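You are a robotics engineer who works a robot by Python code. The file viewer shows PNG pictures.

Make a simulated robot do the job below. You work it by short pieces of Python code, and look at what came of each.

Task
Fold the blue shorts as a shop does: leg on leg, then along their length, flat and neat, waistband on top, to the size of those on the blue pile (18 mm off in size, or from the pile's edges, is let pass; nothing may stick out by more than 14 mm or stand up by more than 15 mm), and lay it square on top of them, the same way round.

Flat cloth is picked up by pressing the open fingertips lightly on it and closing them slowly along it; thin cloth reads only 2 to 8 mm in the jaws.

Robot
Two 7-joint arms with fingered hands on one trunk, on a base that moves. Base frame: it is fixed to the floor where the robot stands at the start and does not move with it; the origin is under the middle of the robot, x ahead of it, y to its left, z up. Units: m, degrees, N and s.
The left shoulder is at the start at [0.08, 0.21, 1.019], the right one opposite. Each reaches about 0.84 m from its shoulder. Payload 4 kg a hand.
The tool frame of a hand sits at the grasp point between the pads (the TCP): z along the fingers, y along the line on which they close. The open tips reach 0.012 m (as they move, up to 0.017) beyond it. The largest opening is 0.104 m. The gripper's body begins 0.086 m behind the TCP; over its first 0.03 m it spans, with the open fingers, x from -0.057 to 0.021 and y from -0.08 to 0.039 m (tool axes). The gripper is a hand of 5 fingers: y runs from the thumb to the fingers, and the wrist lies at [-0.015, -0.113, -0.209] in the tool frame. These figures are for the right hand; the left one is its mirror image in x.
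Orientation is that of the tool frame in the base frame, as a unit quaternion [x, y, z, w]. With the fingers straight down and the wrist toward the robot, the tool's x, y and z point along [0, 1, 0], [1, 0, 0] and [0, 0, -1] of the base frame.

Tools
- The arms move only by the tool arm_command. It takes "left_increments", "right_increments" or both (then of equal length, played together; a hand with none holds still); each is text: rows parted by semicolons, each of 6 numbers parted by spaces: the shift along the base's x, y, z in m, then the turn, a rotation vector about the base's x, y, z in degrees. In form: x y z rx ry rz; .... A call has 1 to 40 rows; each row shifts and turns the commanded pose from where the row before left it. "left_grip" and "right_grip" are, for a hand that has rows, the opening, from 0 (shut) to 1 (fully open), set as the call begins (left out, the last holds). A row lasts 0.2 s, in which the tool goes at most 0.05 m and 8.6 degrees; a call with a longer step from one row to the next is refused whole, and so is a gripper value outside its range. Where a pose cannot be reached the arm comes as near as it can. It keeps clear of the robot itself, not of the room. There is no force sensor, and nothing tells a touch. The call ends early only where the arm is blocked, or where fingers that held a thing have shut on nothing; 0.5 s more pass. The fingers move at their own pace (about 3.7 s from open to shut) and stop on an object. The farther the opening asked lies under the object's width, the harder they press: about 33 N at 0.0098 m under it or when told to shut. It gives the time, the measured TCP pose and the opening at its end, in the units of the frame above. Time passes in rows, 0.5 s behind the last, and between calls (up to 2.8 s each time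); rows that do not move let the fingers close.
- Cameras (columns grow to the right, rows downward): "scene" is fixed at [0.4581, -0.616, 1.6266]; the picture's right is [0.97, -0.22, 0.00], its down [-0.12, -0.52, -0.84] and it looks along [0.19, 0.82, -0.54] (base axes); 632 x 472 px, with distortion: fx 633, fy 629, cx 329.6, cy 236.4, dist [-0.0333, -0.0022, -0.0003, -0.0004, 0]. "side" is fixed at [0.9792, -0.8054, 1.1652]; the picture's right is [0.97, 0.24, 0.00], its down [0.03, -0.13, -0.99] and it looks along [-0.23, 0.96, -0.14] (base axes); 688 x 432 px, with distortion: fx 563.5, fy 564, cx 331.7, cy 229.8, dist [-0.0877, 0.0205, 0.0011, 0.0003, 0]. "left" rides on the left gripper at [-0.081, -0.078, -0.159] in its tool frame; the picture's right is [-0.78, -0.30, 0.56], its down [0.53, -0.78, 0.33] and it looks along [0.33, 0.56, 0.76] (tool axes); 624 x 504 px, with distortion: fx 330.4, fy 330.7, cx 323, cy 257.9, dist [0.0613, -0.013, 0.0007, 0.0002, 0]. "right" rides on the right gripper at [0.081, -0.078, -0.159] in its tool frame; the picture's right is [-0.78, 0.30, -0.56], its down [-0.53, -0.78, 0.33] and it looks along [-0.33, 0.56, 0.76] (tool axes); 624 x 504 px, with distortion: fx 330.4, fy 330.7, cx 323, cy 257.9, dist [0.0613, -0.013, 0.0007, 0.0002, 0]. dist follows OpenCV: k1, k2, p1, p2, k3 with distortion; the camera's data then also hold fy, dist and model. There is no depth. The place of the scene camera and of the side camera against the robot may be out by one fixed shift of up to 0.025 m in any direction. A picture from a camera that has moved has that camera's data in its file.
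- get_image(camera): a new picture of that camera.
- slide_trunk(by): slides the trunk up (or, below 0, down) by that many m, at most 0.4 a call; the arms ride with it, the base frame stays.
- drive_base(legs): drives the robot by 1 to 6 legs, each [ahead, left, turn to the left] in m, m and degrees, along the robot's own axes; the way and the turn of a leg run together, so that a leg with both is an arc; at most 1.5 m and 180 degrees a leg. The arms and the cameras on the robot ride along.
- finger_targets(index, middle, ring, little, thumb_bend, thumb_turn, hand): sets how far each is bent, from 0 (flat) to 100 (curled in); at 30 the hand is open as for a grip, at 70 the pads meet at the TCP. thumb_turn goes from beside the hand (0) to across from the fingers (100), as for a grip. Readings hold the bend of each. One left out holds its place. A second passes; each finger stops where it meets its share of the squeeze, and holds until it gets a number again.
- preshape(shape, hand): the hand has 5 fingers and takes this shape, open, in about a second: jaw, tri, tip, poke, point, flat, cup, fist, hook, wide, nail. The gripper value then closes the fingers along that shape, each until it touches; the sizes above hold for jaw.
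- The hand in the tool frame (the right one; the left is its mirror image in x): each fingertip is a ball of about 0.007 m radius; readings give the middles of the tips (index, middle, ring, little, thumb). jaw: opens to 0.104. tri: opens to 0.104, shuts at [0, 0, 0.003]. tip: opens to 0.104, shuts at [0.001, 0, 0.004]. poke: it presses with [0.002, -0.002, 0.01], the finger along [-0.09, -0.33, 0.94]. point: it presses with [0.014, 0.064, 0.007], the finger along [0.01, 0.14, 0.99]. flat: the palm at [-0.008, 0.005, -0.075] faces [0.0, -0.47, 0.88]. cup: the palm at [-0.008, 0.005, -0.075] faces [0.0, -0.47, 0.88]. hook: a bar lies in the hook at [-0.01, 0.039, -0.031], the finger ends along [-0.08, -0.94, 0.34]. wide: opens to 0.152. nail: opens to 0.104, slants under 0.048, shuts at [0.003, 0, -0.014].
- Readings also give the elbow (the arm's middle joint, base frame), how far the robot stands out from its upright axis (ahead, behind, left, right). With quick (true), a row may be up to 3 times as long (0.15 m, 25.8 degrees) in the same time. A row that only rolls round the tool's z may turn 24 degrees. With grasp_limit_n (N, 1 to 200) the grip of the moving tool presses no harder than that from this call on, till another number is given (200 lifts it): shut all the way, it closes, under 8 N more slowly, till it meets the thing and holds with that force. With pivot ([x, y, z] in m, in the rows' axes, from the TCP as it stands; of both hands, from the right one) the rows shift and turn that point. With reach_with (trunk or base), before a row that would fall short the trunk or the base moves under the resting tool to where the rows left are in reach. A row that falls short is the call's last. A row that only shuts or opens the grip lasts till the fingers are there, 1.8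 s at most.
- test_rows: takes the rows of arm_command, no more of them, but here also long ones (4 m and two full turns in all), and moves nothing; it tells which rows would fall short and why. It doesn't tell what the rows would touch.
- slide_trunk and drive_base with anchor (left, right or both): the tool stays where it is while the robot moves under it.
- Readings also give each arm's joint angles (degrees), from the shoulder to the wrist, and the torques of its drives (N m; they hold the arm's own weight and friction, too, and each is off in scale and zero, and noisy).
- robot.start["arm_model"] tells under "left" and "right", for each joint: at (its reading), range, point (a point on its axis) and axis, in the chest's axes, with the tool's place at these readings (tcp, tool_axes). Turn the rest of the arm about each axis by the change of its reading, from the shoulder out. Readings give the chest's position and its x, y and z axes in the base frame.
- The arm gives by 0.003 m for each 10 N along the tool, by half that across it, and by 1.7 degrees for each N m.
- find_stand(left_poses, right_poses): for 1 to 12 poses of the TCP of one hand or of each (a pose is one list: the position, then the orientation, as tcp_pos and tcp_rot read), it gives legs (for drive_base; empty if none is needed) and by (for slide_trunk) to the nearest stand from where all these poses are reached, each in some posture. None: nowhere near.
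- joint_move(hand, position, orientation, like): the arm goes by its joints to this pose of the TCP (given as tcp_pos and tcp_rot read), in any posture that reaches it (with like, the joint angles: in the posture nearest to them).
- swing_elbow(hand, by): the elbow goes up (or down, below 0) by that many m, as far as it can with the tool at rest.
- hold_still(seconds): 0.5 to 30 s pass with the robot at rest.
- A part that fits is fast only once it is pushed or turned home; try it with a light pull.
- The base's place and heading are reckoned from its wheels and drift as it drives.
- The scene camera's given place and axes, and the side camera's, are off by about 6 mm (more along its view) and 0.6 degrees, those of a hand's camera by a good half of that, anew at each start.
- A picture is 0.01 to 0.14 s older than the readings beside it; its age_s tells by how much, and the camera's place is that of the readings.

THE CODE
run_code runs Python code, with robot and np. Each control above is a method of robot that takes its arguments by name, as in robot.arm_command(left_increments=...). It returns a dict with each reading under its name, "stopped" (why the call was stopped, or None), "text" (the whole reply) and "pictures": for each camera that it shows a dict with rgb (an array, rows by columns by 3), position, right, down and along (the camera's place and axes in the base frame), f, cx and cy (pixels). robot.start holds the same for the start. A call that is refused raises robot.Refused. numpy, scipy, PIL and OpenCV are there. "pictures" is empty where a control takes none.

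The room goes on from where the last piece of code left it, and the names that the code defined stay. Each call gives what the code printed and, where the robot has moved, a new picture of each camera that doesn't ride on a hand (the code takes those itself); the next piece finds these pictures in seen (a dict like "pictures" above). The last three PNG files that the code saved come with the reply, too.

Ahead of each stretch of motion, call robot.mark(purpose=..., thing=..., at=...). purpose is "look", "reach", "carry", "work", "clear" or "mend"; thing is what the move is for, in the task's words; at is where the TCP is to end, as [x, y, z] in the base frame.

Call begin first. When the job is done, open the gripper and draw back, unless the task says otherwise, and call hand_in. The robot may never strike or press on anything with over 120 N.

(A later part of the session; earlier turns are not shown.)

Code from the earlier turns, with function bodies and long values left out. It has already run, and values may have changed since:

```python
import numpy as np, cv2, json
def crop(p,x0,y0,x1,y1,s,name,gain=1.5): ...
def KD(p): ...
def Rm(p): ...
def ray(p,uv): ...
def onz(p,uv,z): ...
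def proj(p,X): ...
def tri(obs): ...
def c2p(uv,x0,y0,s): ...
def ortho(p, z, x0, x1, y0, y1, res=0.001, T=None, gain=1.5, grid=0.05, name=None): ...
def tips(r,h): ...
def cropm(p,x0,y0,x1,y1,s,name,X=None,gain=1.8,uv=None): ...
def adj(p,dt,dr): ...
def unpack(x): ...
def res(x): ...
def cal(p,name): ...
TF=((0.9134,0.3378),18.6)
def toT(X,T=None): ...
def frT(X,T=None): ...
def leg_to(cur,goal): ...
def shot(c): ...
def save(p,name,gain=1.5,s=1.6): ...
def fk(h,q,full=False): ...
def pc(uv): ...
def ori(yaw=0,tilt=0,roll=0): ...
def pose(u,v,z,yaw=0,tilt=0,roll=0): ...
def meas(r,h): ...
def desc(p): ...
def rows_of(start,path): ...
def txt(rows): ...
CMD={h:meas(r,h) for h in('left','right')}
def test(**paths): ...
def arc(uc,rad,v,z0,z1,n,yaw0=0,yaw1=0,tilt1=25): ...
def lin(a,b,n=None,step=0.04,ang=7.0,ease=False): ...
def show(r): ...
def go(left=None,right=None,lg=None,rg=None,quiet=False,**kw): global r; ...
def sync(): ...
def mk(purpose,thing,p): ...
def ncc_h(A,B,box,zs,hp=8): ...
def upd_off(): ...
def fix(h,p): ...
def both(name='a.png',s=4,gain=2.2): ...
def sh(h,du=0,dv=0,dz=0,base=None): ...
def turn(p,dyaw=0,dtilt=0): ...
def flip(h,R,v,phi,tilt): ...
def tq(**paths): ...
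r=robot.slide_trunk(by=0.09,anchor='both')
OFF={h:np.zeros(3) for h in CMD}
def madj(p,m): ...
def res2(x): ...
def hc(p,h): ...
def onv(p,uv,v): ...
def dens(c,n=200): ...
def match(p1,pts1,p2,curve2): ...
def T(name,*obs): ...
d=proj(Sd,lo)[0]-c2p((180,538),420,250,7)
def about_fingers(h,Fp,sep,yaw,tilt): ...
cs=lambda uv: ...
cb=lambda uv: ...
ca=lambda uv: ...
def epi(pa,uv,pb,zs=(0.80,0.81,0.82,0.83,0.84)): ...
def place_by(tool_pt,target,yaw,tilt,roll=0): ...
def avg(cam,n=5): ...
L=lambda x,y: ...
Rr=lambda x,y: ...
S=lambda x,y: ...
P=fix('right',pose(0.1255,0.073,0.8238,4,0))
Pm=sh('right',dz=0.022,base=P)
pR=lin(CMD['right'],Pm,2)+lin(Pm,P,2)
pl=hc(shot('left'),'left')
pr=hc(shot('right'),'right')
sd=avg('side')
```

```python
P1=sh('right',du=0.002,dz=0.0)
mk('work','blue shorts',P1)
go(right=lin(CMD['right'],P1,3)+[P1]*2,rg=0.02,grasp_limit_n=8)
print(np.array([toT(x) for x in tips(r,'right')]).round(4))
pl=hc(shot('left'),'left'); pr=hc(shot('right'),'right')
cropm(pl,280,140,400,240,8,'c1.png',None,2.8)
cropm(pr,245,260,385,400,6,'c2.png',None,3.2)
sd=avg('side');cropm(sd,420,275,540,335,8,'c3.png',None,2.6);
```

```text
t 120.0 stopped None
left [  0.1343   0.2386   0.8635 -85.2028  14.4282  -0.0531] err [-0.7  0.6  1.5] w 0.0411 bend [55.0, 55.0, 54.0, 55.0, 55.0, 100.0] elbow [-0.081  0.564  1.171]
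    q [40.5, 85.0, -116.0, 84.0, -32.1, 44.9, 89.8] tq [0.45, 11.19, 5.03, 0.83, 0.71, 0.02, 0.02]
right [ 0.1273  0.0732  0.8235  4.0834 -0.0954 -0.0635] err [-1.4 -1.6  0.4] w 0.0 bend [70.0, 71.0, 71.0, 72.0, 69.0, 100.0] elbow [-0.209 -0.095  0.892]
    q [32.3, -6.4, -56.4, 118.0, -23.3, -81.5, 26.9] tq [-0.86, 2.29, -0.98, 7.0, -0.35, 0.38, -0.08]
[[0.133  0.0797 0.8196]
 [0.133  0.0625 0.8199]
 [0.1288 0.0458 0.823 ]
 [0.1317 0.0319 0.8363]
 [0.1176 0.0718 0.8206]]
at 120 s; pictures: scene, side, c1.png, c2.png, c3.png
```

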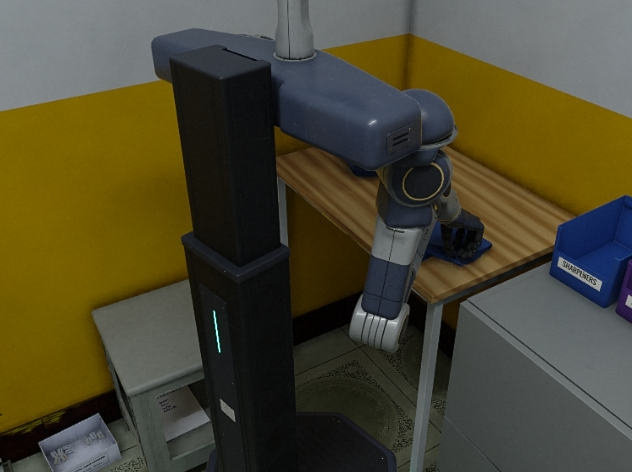

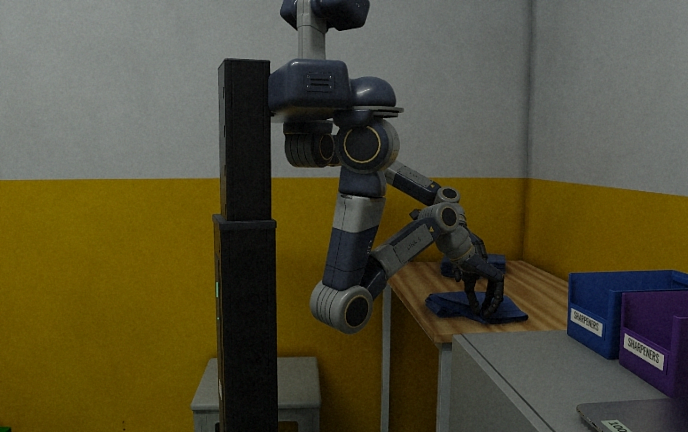

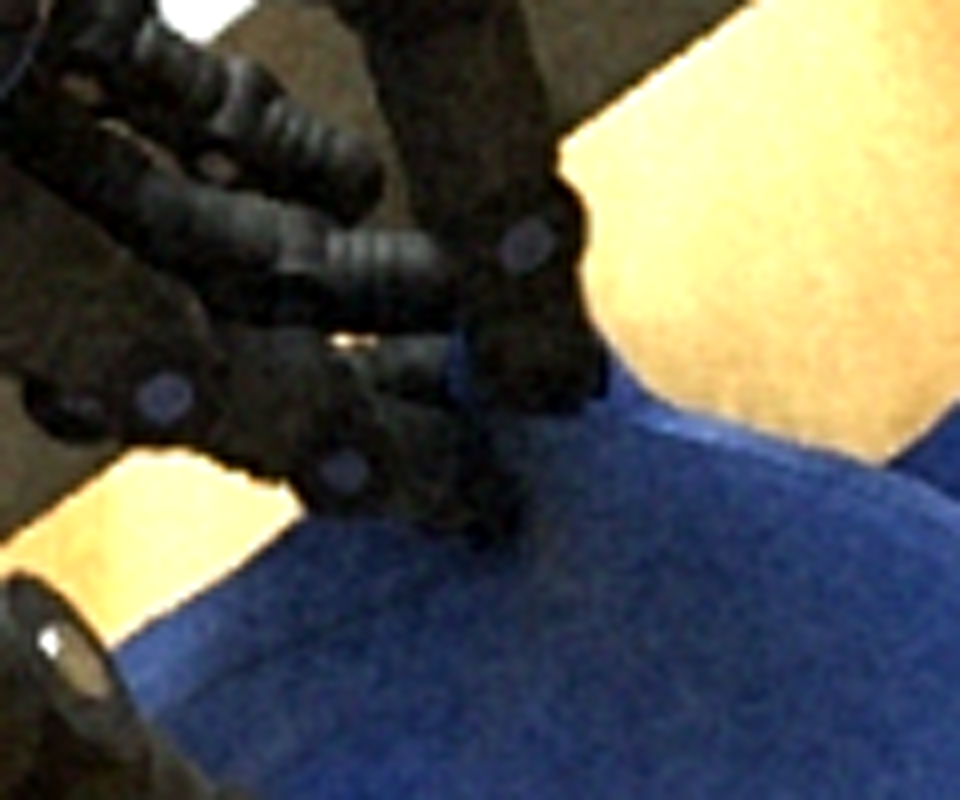

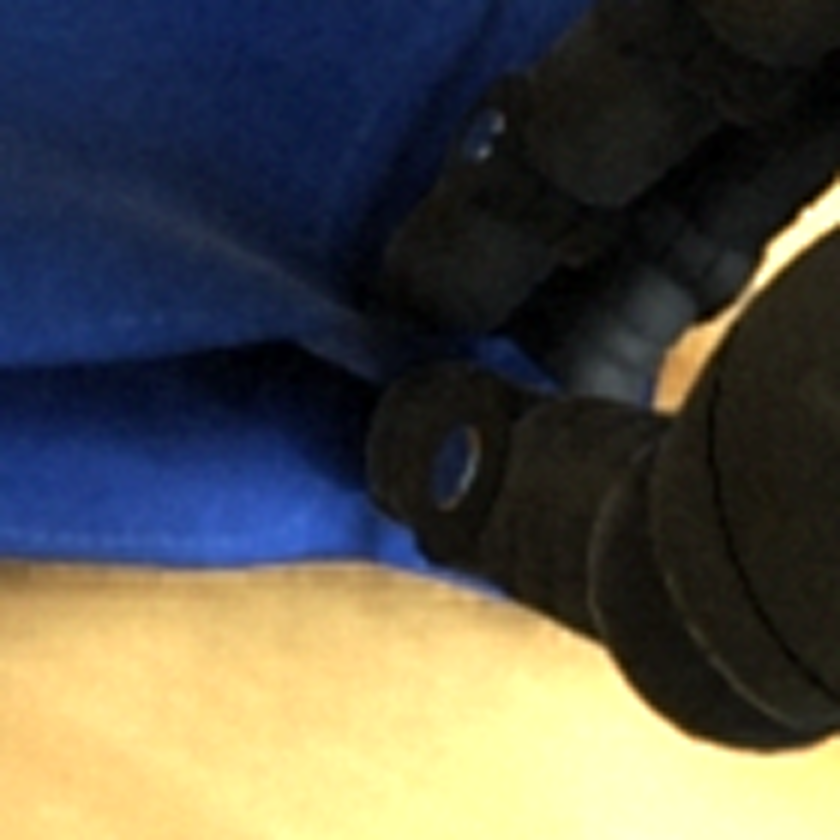

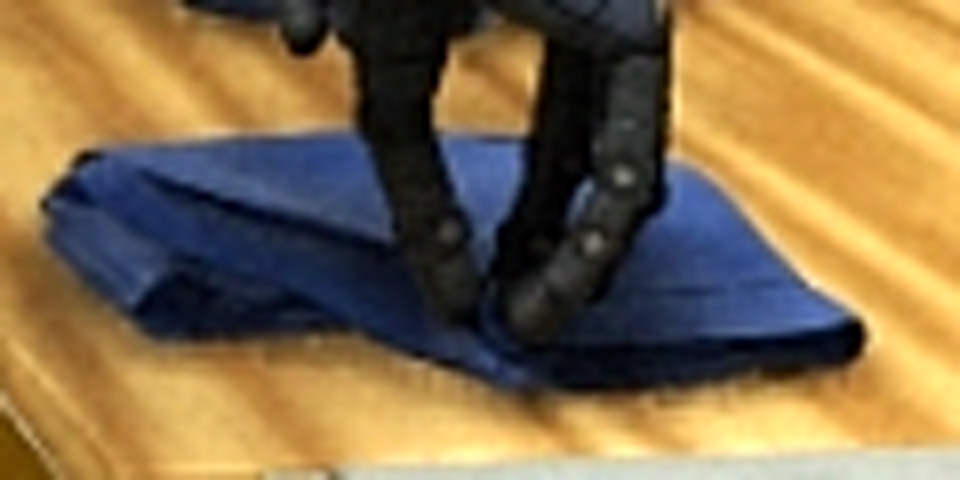

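```python
Pa=sh('right',dv=-0.002,dz=0.006); Pb=sh('right',du=-0.003,dv=-0.013,dz=0.006)
go(right=[Pa]+lin(Pa,Pb,3))
pl=avg('left'); pr=avg('right')
save(pl,'l.png',1.5); save(pr,'r.png',1.6)
a=ortho(pr,0.812,-0.0,0.30,-0.0,0.30,0.0004,TF,gain=2.0,name='o1.png')
```

```text
t 121.1 stopped None
left [  0.1343   0.2386   0.8635 -85.2028  14.4282  -0.0531] err [-0.7  0.6  1.5] w 0.0411 bend [55.0, 55.0, 54.0, 55.0, 55.0, 100.0] elbow [-0.081  0.564  1.171]
    q [40.5, 85.0, -116.0, 84.0, -32.1, 44.9, 89.8] tq [0.4, 11.12, 4.92, 0.74, 0.7, 0.04, 0.01]
right [ 0.1243  0.06    0.8293  4.2422 -0.191  -0.1268] err [-1.4 -1.8  0.2] w 0.0 bend [70.0, 70.0, 72.0, 72.0, 70.0, 100.0] elbow [-0.221 -0.09   0.894]
    q [33.0, -8.9, -53.7, 120.5, -22.8, -81.1, 22.7] tq [0.04, 2.19, -0.45, 6.68, -0.36, 0.49, -0.08]
at 121 s; pictures: scene, side, l.png, r.png, o1.png
```

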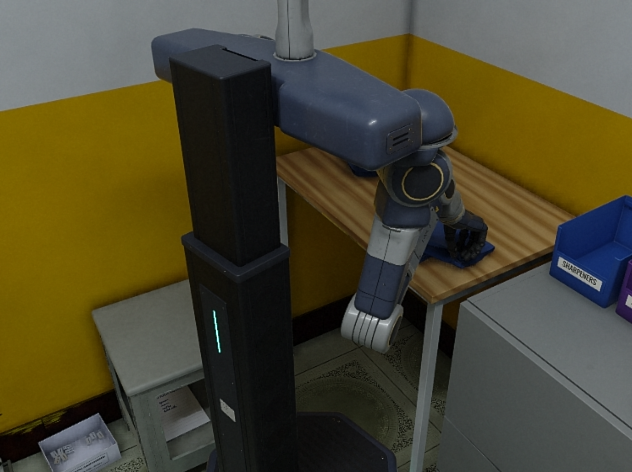

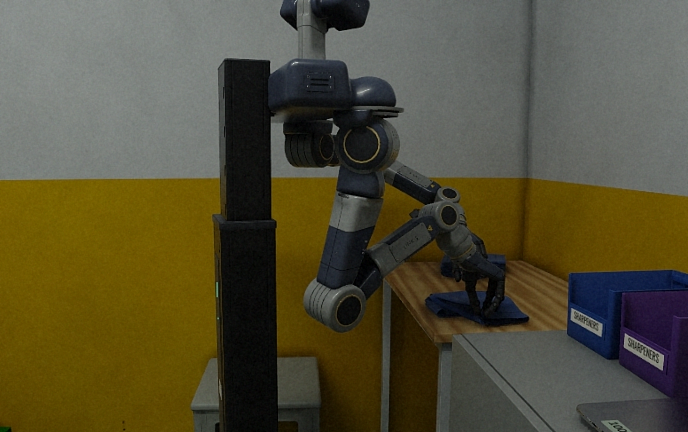

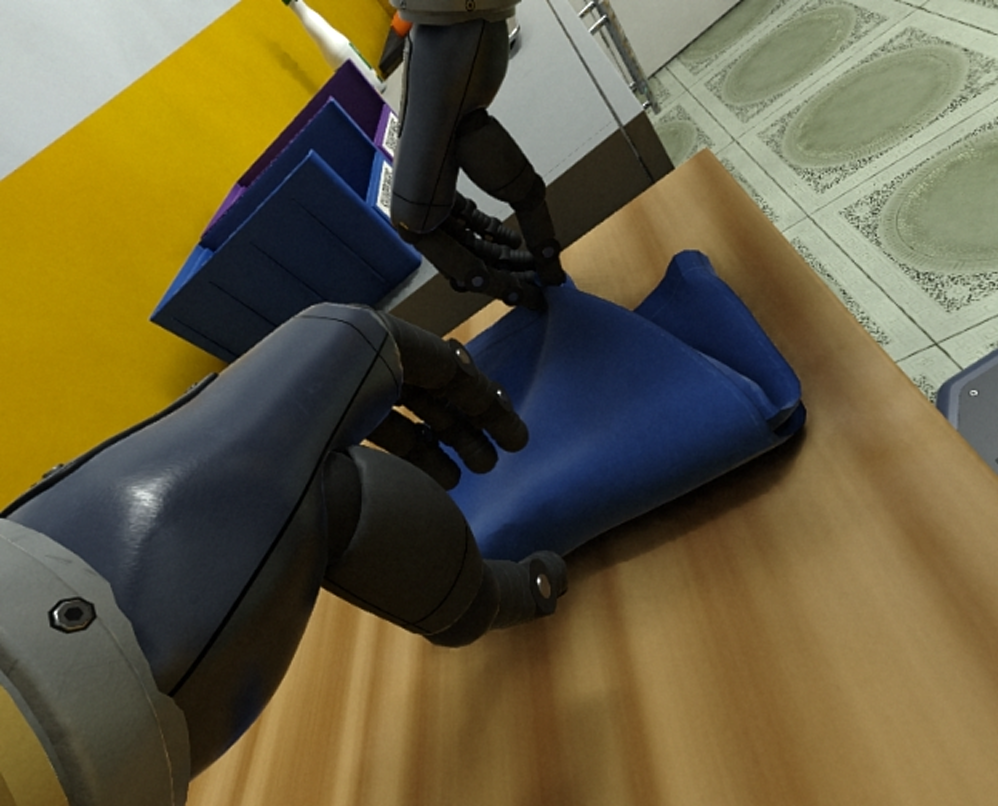

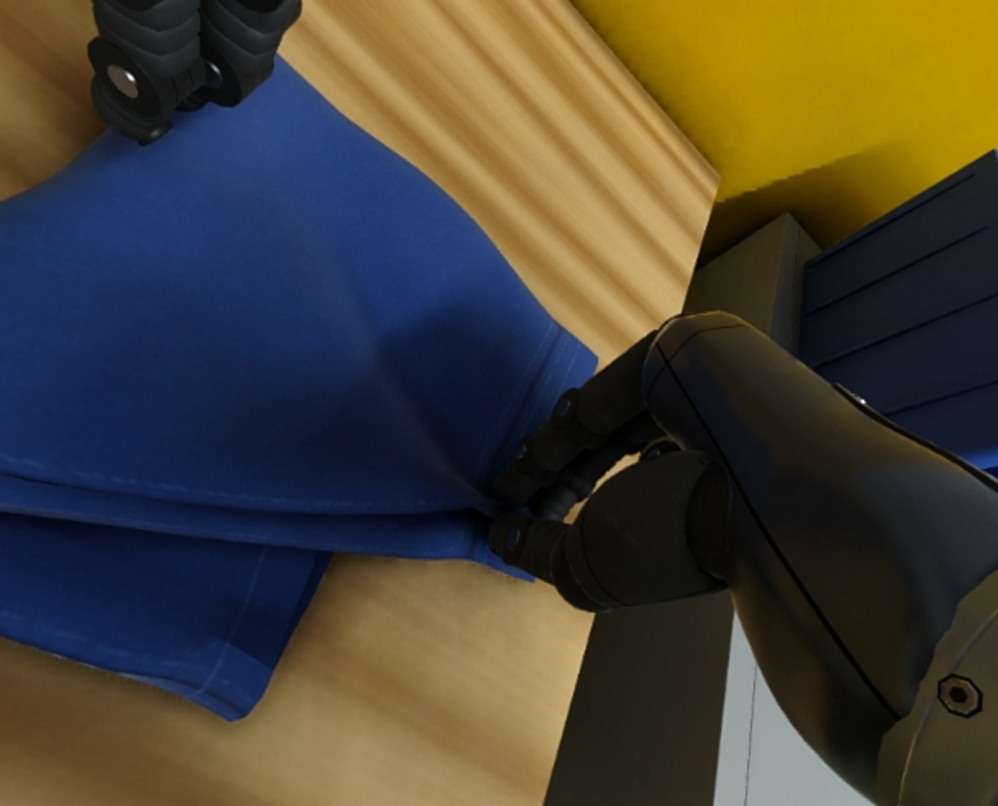

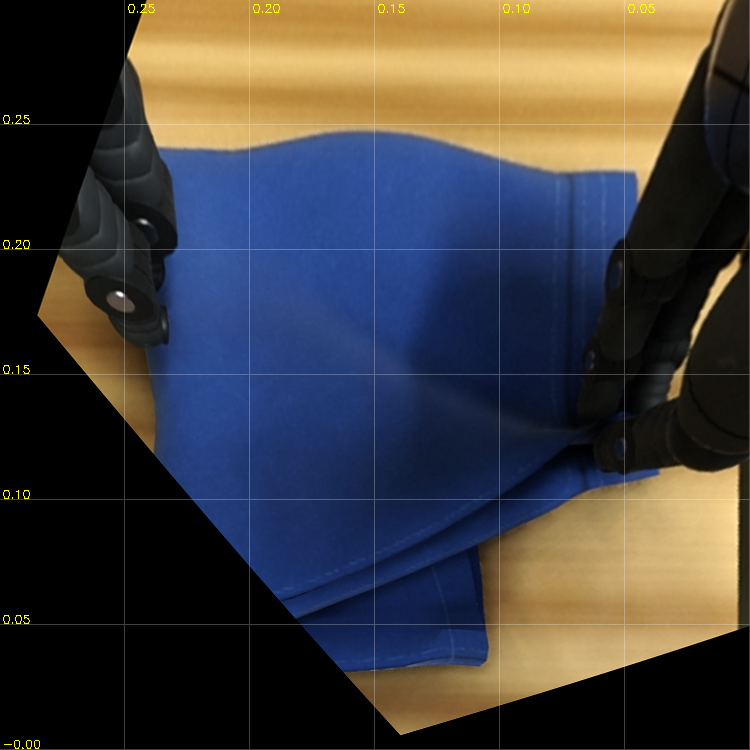

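```python
Pa=sh('right',du=-0.003,dz=-0.005); Pb=sh('right',du=-0.008,dz=-0.003); Pc=sh('right',du=-0.011,dv=0.002,dz=0.016)
go(right=[Pa,Pa,Pb]+lin(Pb,Pc,2),rg=0.2)
print(np.array([toT(x) for x in tips(r,'right')]).round(4))
pl=avg('left'); pr=avg('right')
cropm(pl,280,130,400,230,8,'c1.png',None,2.8)
save(pr,'r.png',1.8)
sd=avg('side');cropm(sd,420,275,540,335,8,'c3.png',None,2.6);
```

```text
t 122.7 stopped None
left [  0.1344   0.2385   0.8634 -85.2028  14.4282  -0.0531] err [-0.6  0.5  1.4] w 0.0411 bend [55.0, 55.0, 54.0, 55.0, 55.0, 100.0] elbow [-0.081  0.564  1.171]
    q [40.5, 84.9, -116.0, 83.9, -32.1, 44.9, 89.8] tq [0.63, 11.41, 4.91, 1.18, 0.69, -0.02, 0.01]
right [ 0.1134  0.0621  0.8457  4.0834 -0.0954 -0.0635] err [-1.3 -1.7  0.6] w 0.0198 bend [62.0, 62.0, 62.0, 62.0, 62.0, 100.0] elbow [-0.217 -0.092  0.894]
    q [31.9, -8.2, -55.6, 123.7, -24.0, -85.3, 24.0] tq [-0.51, 2.96, -0.64, 7.2, -0.21, 0.41, 0.0]
[[0.1304 0.07   0.8412]
 [0.1328 0.052  0.8421]
 [0.1334 0.0357 0.8458]
 [0.1356 0.0217 0.8573]
 [0.0948 0.0603 0.8421]]
at 123 s; pictures: scene, side, c1.png, r.png, c3.png
```

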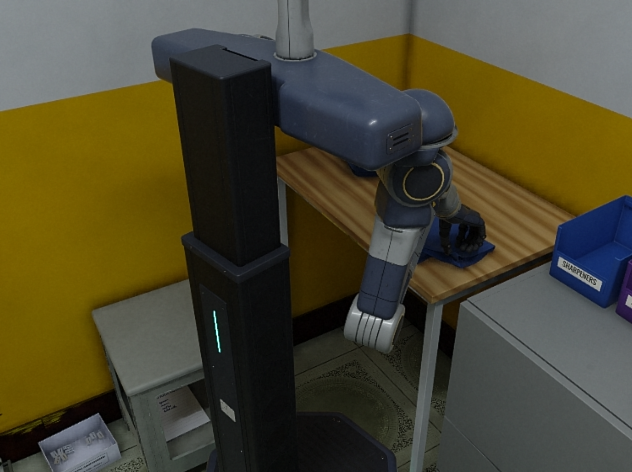

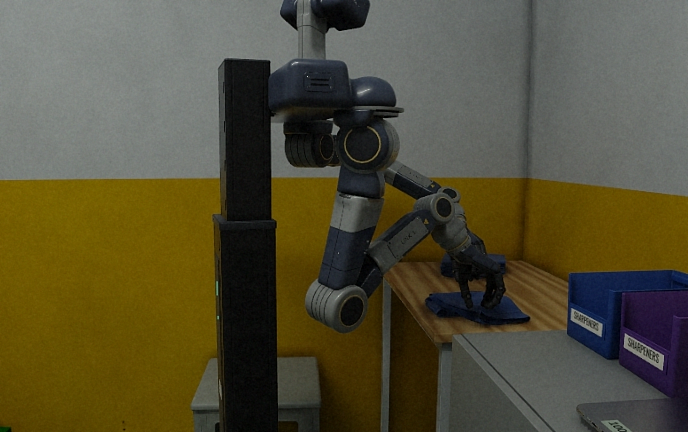

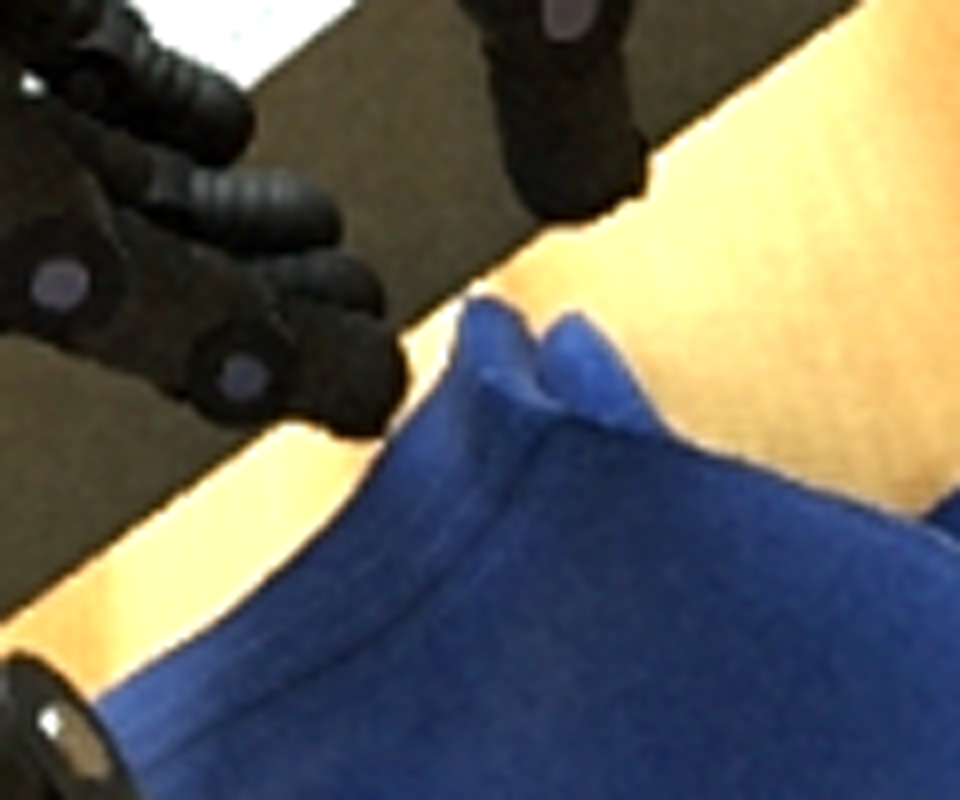

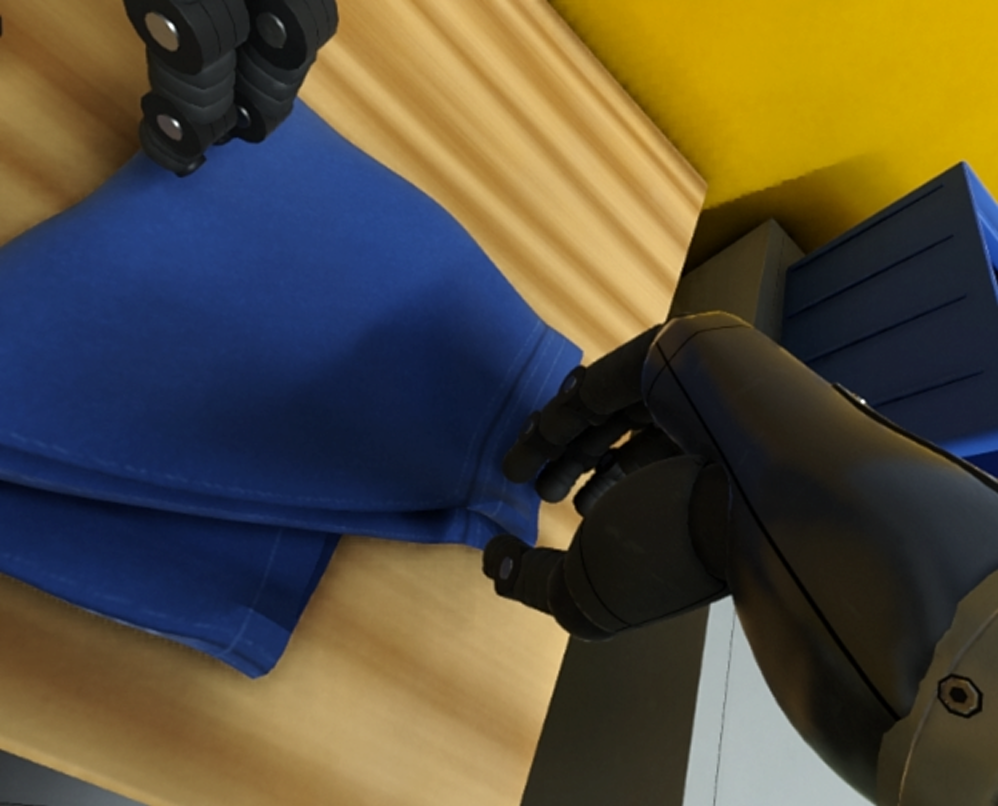

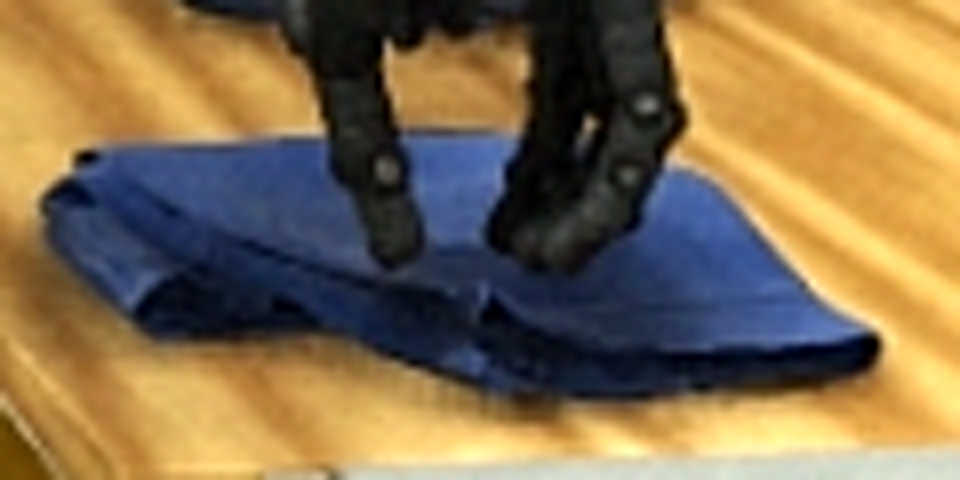

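```python
upd_off()
m=meas(r,'right'); tt=m[1].inv().apply(tips(r,'right')-m[0]); mid=(tt[0]+tt[1])/2
W=[[0.131,0.060,0.829],[0.126,0.060,0.821],[0.120,0.060,0.8155],[0.116,0.060,0.8125],[0.115,0.060,0.8105]]
pR=[fix('right',place_by(mid,w,2,t)) for w,t in zip(W,(-1,-2,-3,-4,-4))]
print([toT(p[0]+OFF['right']+p[1].apply(tt[4])).round(4) for p in pR])
print(tq(right=pR))
mk('work','blue shorts',pR[-1])
go(right=pR)
print(np.array([toT(x) for x in tips(r,'right')]).round(4))
pl=avg('left'); pr=avg('right')
cropm(pl,280,130,400,230,8,'c1.png',None,2.8)
save(pr,'r.png',1.8)
sd=avg('side');cropm(sd,420,275,540,335,8,'c3.png',None,2.6);
```

```text
[array([0.0942, 0.0607, 0.8301]), array([0.0892, 0.0607, 0.8227]), array([0.0833, 0.0607, 0.8179]), array([0.0793, 0.0607, 0.8155]), array([0.0783, 0.0607, 0.8135])]
every row is in reach
True
t 124.1 stopped None
left [  0.1343   0.2386   0.8634 -85.2028  14.4282  -0.0531] err [-0.7  0.6  1.4] w 0.0411 bend [55.0, 55.0, 54.0, 55.0, 55.0, 100.0] elbow [-0.081  0.564  1.171]
    q [40.5, 84.9, -116.0, 83.9, -32.1, 44.9, 89.7] tq [0.53, 11.0, 4.99, 0.77, 0.72, 0.03, 0.01]
right [ 0.0986  0.0615  0.8174  1.8543 -3.5591 -0.0991] err [ 0.  -2.   2.2] w 0.0224 bend [62.0, 62.0, 62.0, 62.0, 62.0, 100.0] elbow [-0.24  -0.085  0.899]
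    q [31.5, -12.8, -53.5, 121.0, -25.9, -82.7, 25.0] tq [-1.12, -0.88, -1.03, 5.03, -0.06, -0.06, -0.08]
[[0.1158 0.0677 0.8118]
 [0.1159 0.0512 0.812 ]
 [0.1175 0.0344 0.8164]
 [0.1198 0.0203 0.8279]
 [0.0797 0.0605 0.815 ]]
at 124 s; pictures: scene, side, c1.png, r.png, c3.png
```

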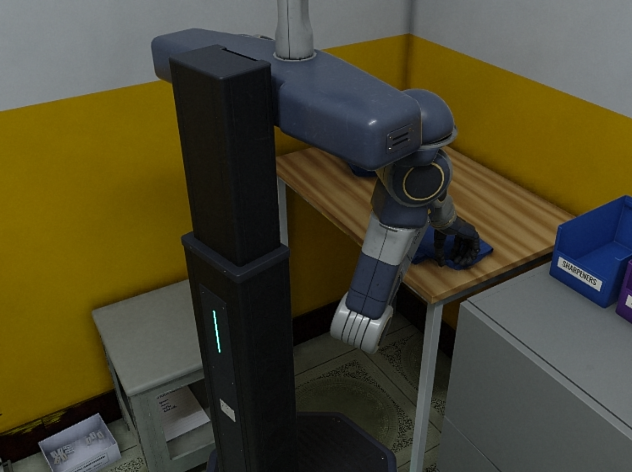

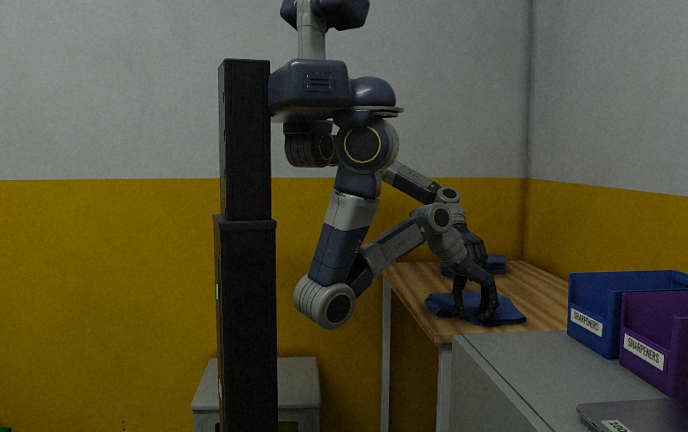

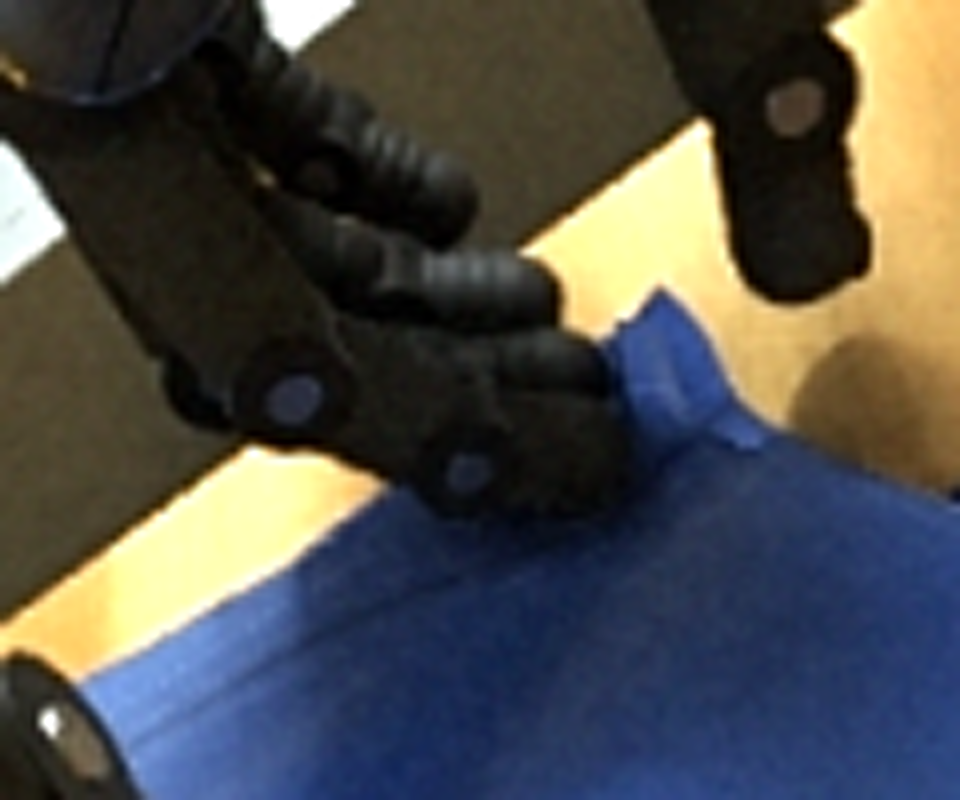

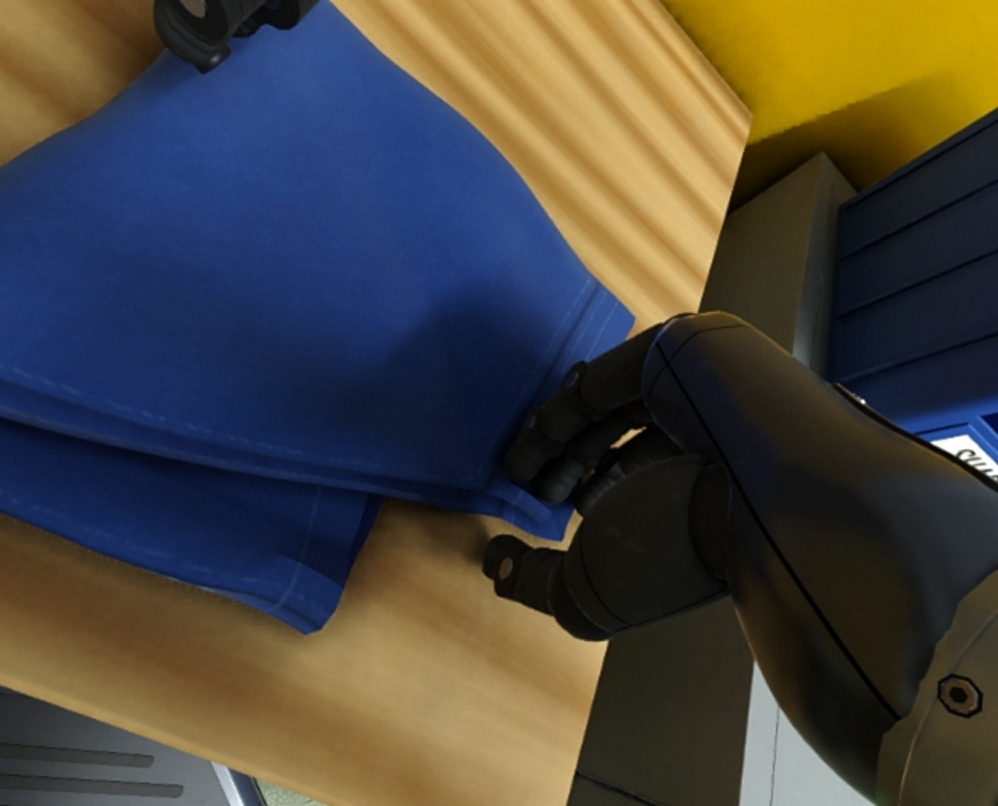

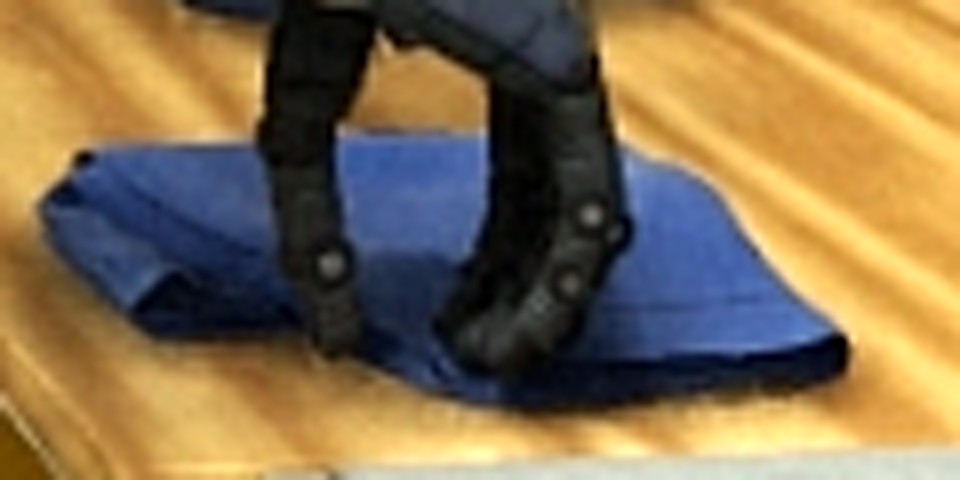

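```python
Ra=sh('right',dz=0.025); Rb=pose(0.11,-0.04,0.94,68,25)
pR=[sh('right',dz=0.01),Ra]+lin(Ra,Rb,10,ease=True)
print([round((pR[i+1][1]*pR[i][1].inv()).magnitude()*57.3,1) for i in range(11)])
ok=tq(right=pR); print(ok)
mk('clear','blue shorts',Rb)
if ok:
    go(right=pR)
    upd_off()
    pl=avg('left'); pr=avg('right')
    save(pl,'l.png',1.5); save(pr,'r.png',1.5)
    a=ortho(pr,0.812,-0.0,0.30,-0.0,0.30,0.0004,TF,gain=1.8,name='o1.png')
```

```text
[0.0, 5.0, 6.3, 7.4, 8.3, 8.7, 8.7, 8.3, 7.4, 6.3, 5.0]
every row is in reach
True
Traceback (most recent call last):
  File "code95", line 7, in <module>
    go(right=pR)
    ~~^^^^^^^^^^
  File "code14", line 22, in go
    r=robot.arm_command(**kw)
Refused: row 7 steps farther than a row can; nothing moved
at 124 s; pictures: scene, side
```

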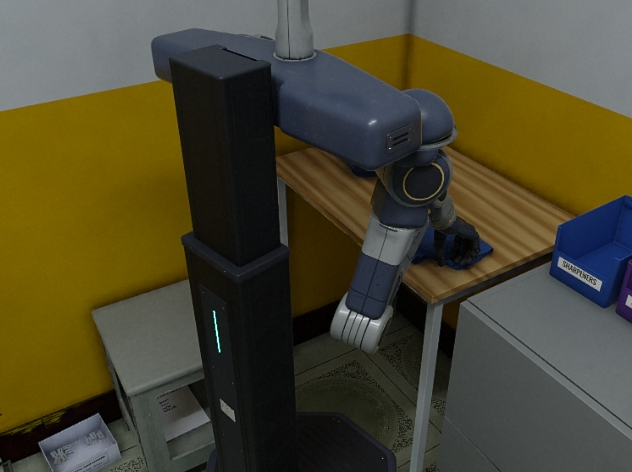

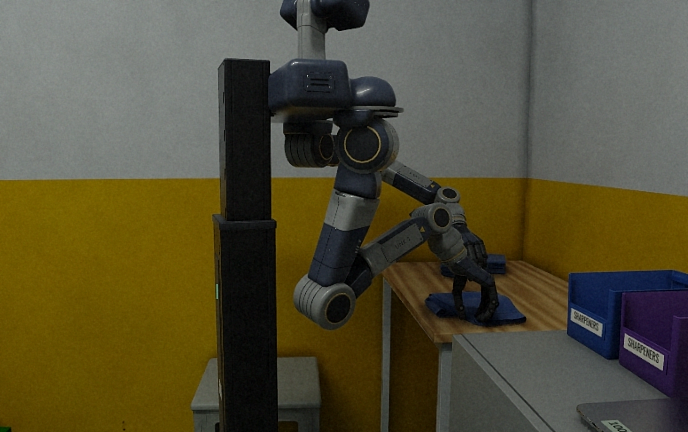

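```python
Ra=sh('right',dz=0.025); Rb=pose(0.11,-0.04,0.94,68,25)
pR=[Ra]+lin(Ra,Rb,11,ease=True)
def steps(h,p):
    q=[CMD[h]]+list(p)
    return max((q[i+1][1]*q[i][1].inv()).magnitude()*57.296 for i in range(len(p))), max(np.linalg.norm(q[i+1][0]-q[i][0]) for i in range(len(p)))
print(steps('right',pR))
ok=tq(right=pR); print(ok)
mk('clear','blue shorts',Rb)
if ok:
    go(right=pR)
    upd_off()
    pl=avg('left'); pr=avg('right')
    save(pl,'l.png',1.5); save(pr,'r.png',1.5)
    a=ortho(pr,0.812,-0.0,0.30,-0.0,0.30,0.0004,TF,gain=1.8,name='o1.png')
```

```text
(7.961858623445652, np.float64(0.025000000000000022))
every row is in reach
True
t 127.0 stopped None
left [  0.1343   0.2382   0.8635 -85.2028  14.4282  -0.0531] err [-0.7  0.2  1.5] w 0.0411 bend [55.0, 55.0, 54.0, 55.0, 55.0, 100.0] elbow [-0.081  0.564  1.171]
    q [40.5, 85.0, -116.0, 84.0, -32.1, 44.8, 89.8] tq [0.42, 11.4, 4.96, 0.82, 0.71, 0.03, 0.01]
right [ 0.1088 -0.0423  0.9408 68.1904 24.8551 -0.3492] err [-1.2 -2.3  0.8] w 0.0222 bend [62.0, 62.0, 62.0, 62.0, 62.0, 100.0] elbow [-0.149 -0.108  0.889]
    q [50.1, 7.2, -6.6, 119.4, 72.2, -112.9, -59.9] tq [-1.13, 5.22, -0.51, 4.86, 0.73, 0.48, -0.01]
at 127 s; pictures: scene, side, l.png, r.png, o1.png
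```

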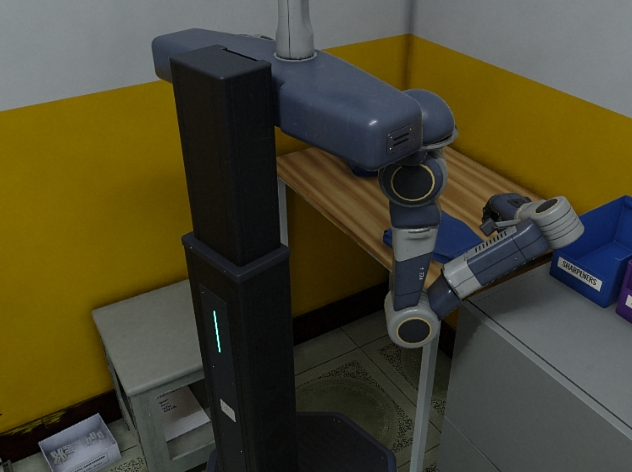

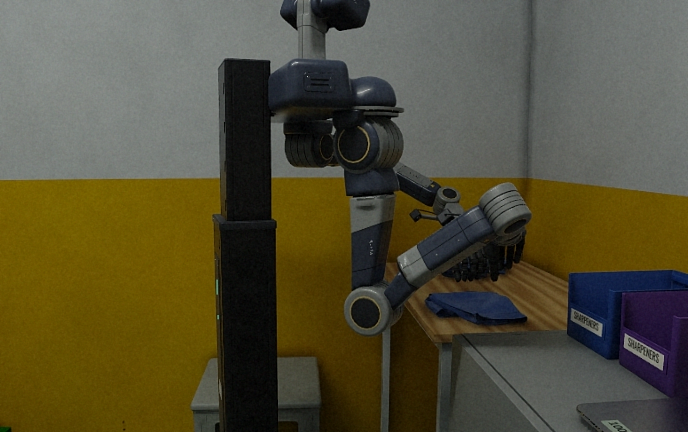

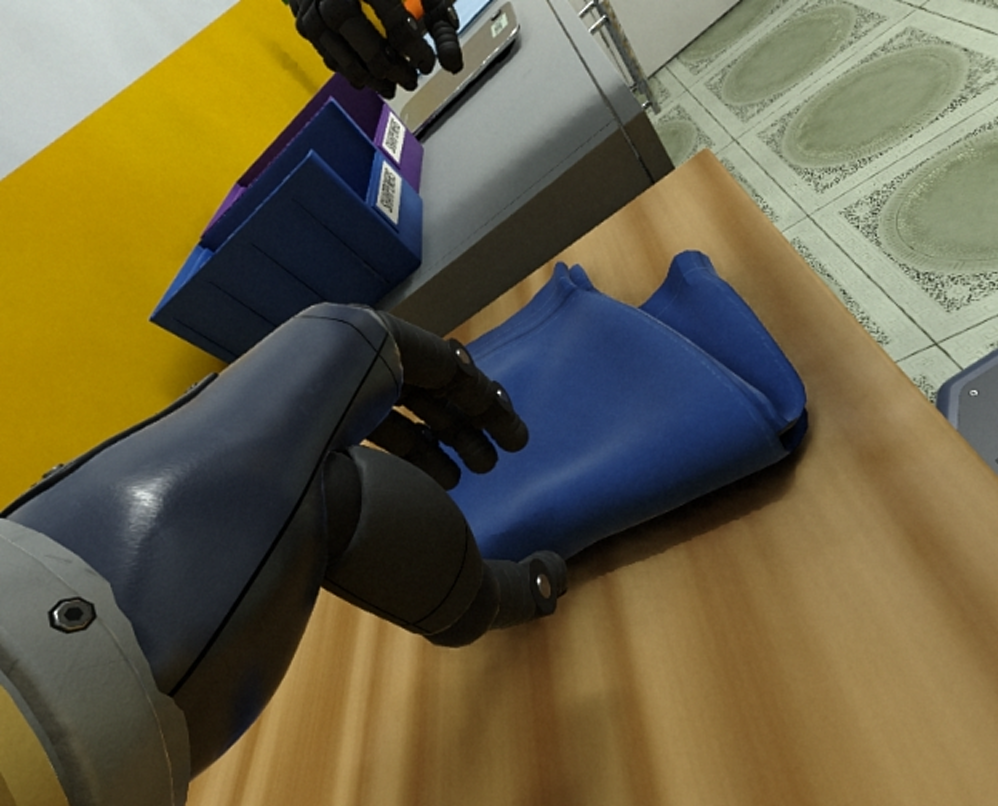

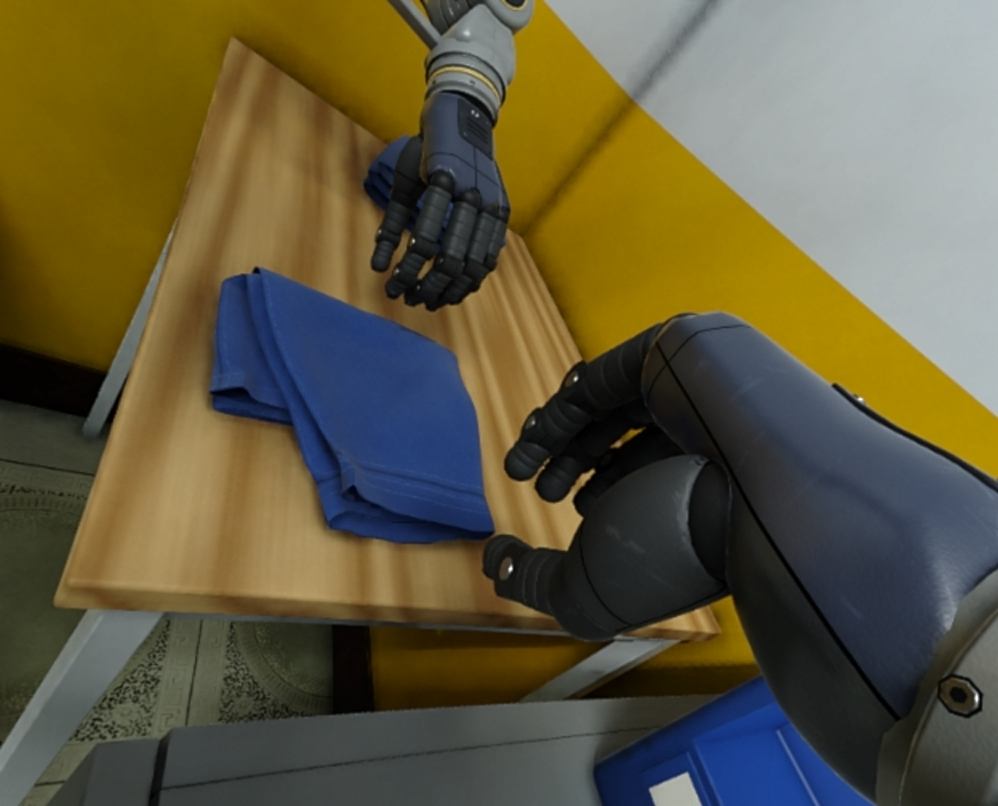

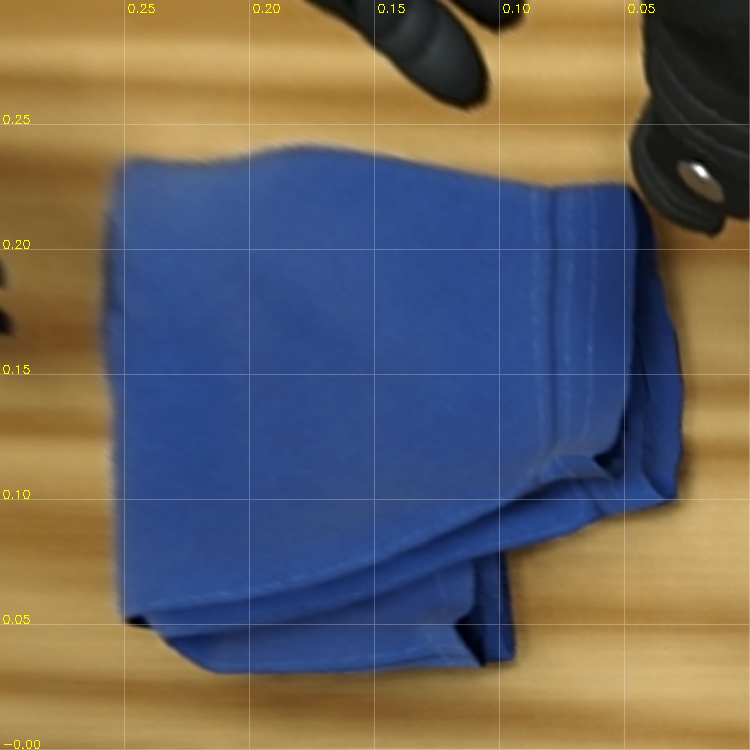

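```python
cropm(pl,310,140,400,220,10,'c1.png',None,2.6)
cropm(pr,180,265,320,355,7,'c2.png',None,2.6)
sd=avg('side');cropm(sd,420,275,540,335,8,'c3.png',None,2.6);
```

```text
at 127 s; pictures: c1.png, c2.png, c3.png
```

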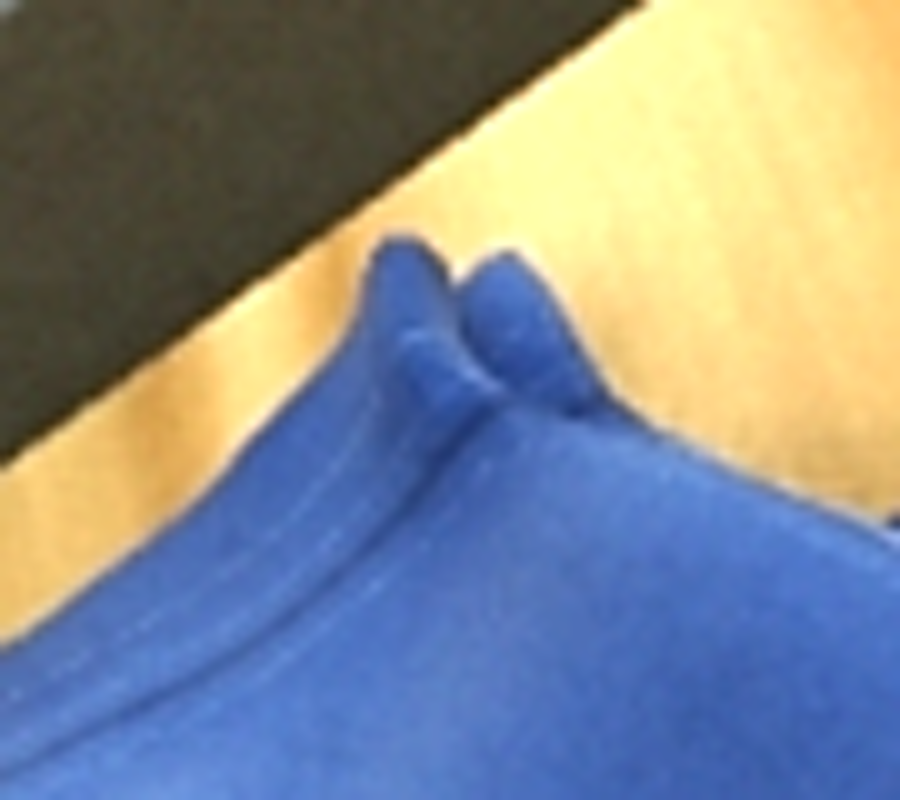

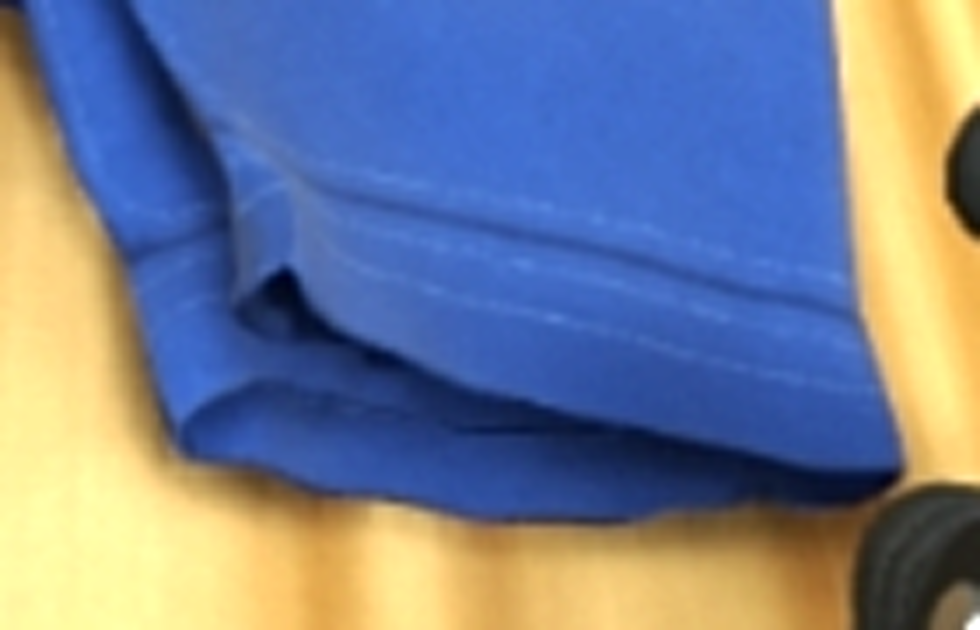

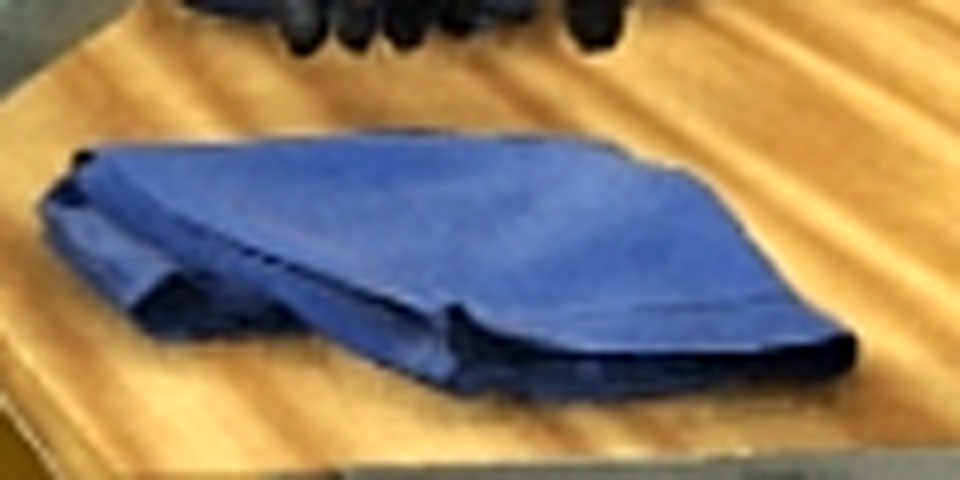

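```python
L=lambda x,y:(pl,c2p((x,y),310,140,10)); Rr=lambda x,y:(pr,c2p((x,y),180,265,7))
S=lambda x,y:(sd,np.array(c2p((x,y),420,275,8)))
T('crest',L(402,236),Rr(290,264))
T('top corner',L(450,272),Rr(234,312))
T('inner corner',L(520,258),Rr(178,440))
T('top seam',L(500,400),Rr(222,150))
T('inner seam',L(612,395),Rr(130,262))
T('crest s',S(455,303),Rr(290,264))
T('waist centre',S(857,345),Rr(903,472))
T('fold outer',(pl,pc((788,452))),(pr,pc((257,267))))
T('hem',(pl,pc((707,255))),(pr,pc((209,390))))
X=frT([0.113,0.05,0.825]); print(proj(sd,X[None]), c2p((455,303),420,275,8))
# fold silhouette heights seen from the right camera and side camera
for px in ((262,268),(300,284),(350,305),(400,325),(430,338),(452,352)):
    print(px,[onv(pr,pc(px),v)[0].round(4) for v in (0.215,0.23)])
ortho(pl,0.814,-0.0,0.30,-0.0,0.30,0.0004,TF,gain=1.9,name='o2.png');
```

```text
crest [0.1074 0.0508 0.8263] [0.0012 0.0012]
top corner [0.1053 0.0486 0.8177] [0. 0.]
inner corner [0.102  0.0355 0.8066] [0.0008 0.0008]
top seam [0.104  0.0749 0.8186] [0.0002 0.0002]
inner seam [0.0975 0.0642 0.8045] [0.0004 0.0004]
crest s [0.1047 0.0464 0.8319] [0.0008 0.0008]
waist centre [0.2187 0.043  0.8182] [0.0002 0.0002]
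fold outer [0.0482 0.2384 0.8188] [0.0013 0.0013]
hem [0.0333 0.1087 0.8114] [0.0002 0.0002]
[[479.7547 314.831 ]] [476.4375, 312.4375]
(262, 268) [array([0.048 , 0.215 , 0.8341]), array([0.051, 0.23 , 0.825])]
(300, 284) [array([0.0737, 0.215 , 0.8348]), array([0.0778, 0.23  , 0.8256])]
(350, 305) [array([0.1115, 0.215 , 0.8358]), array([0.1172, 0.23  , 0.8267])]
(400, 325) [array([0.154 , 0.215 , 0.8378]), array([0.1615, 0.23  , 0.8287])]
(430, 338) [array([0.183 , 0.215 , 0.8382]), array([0.1917, 0.23  , 0.8292])]
(452, 352) [array([0.2089, 0.215 , 0.8343]), array([0.2187, 0.23  , 0.8251])]
at 127 s; pictures: o2.png
```

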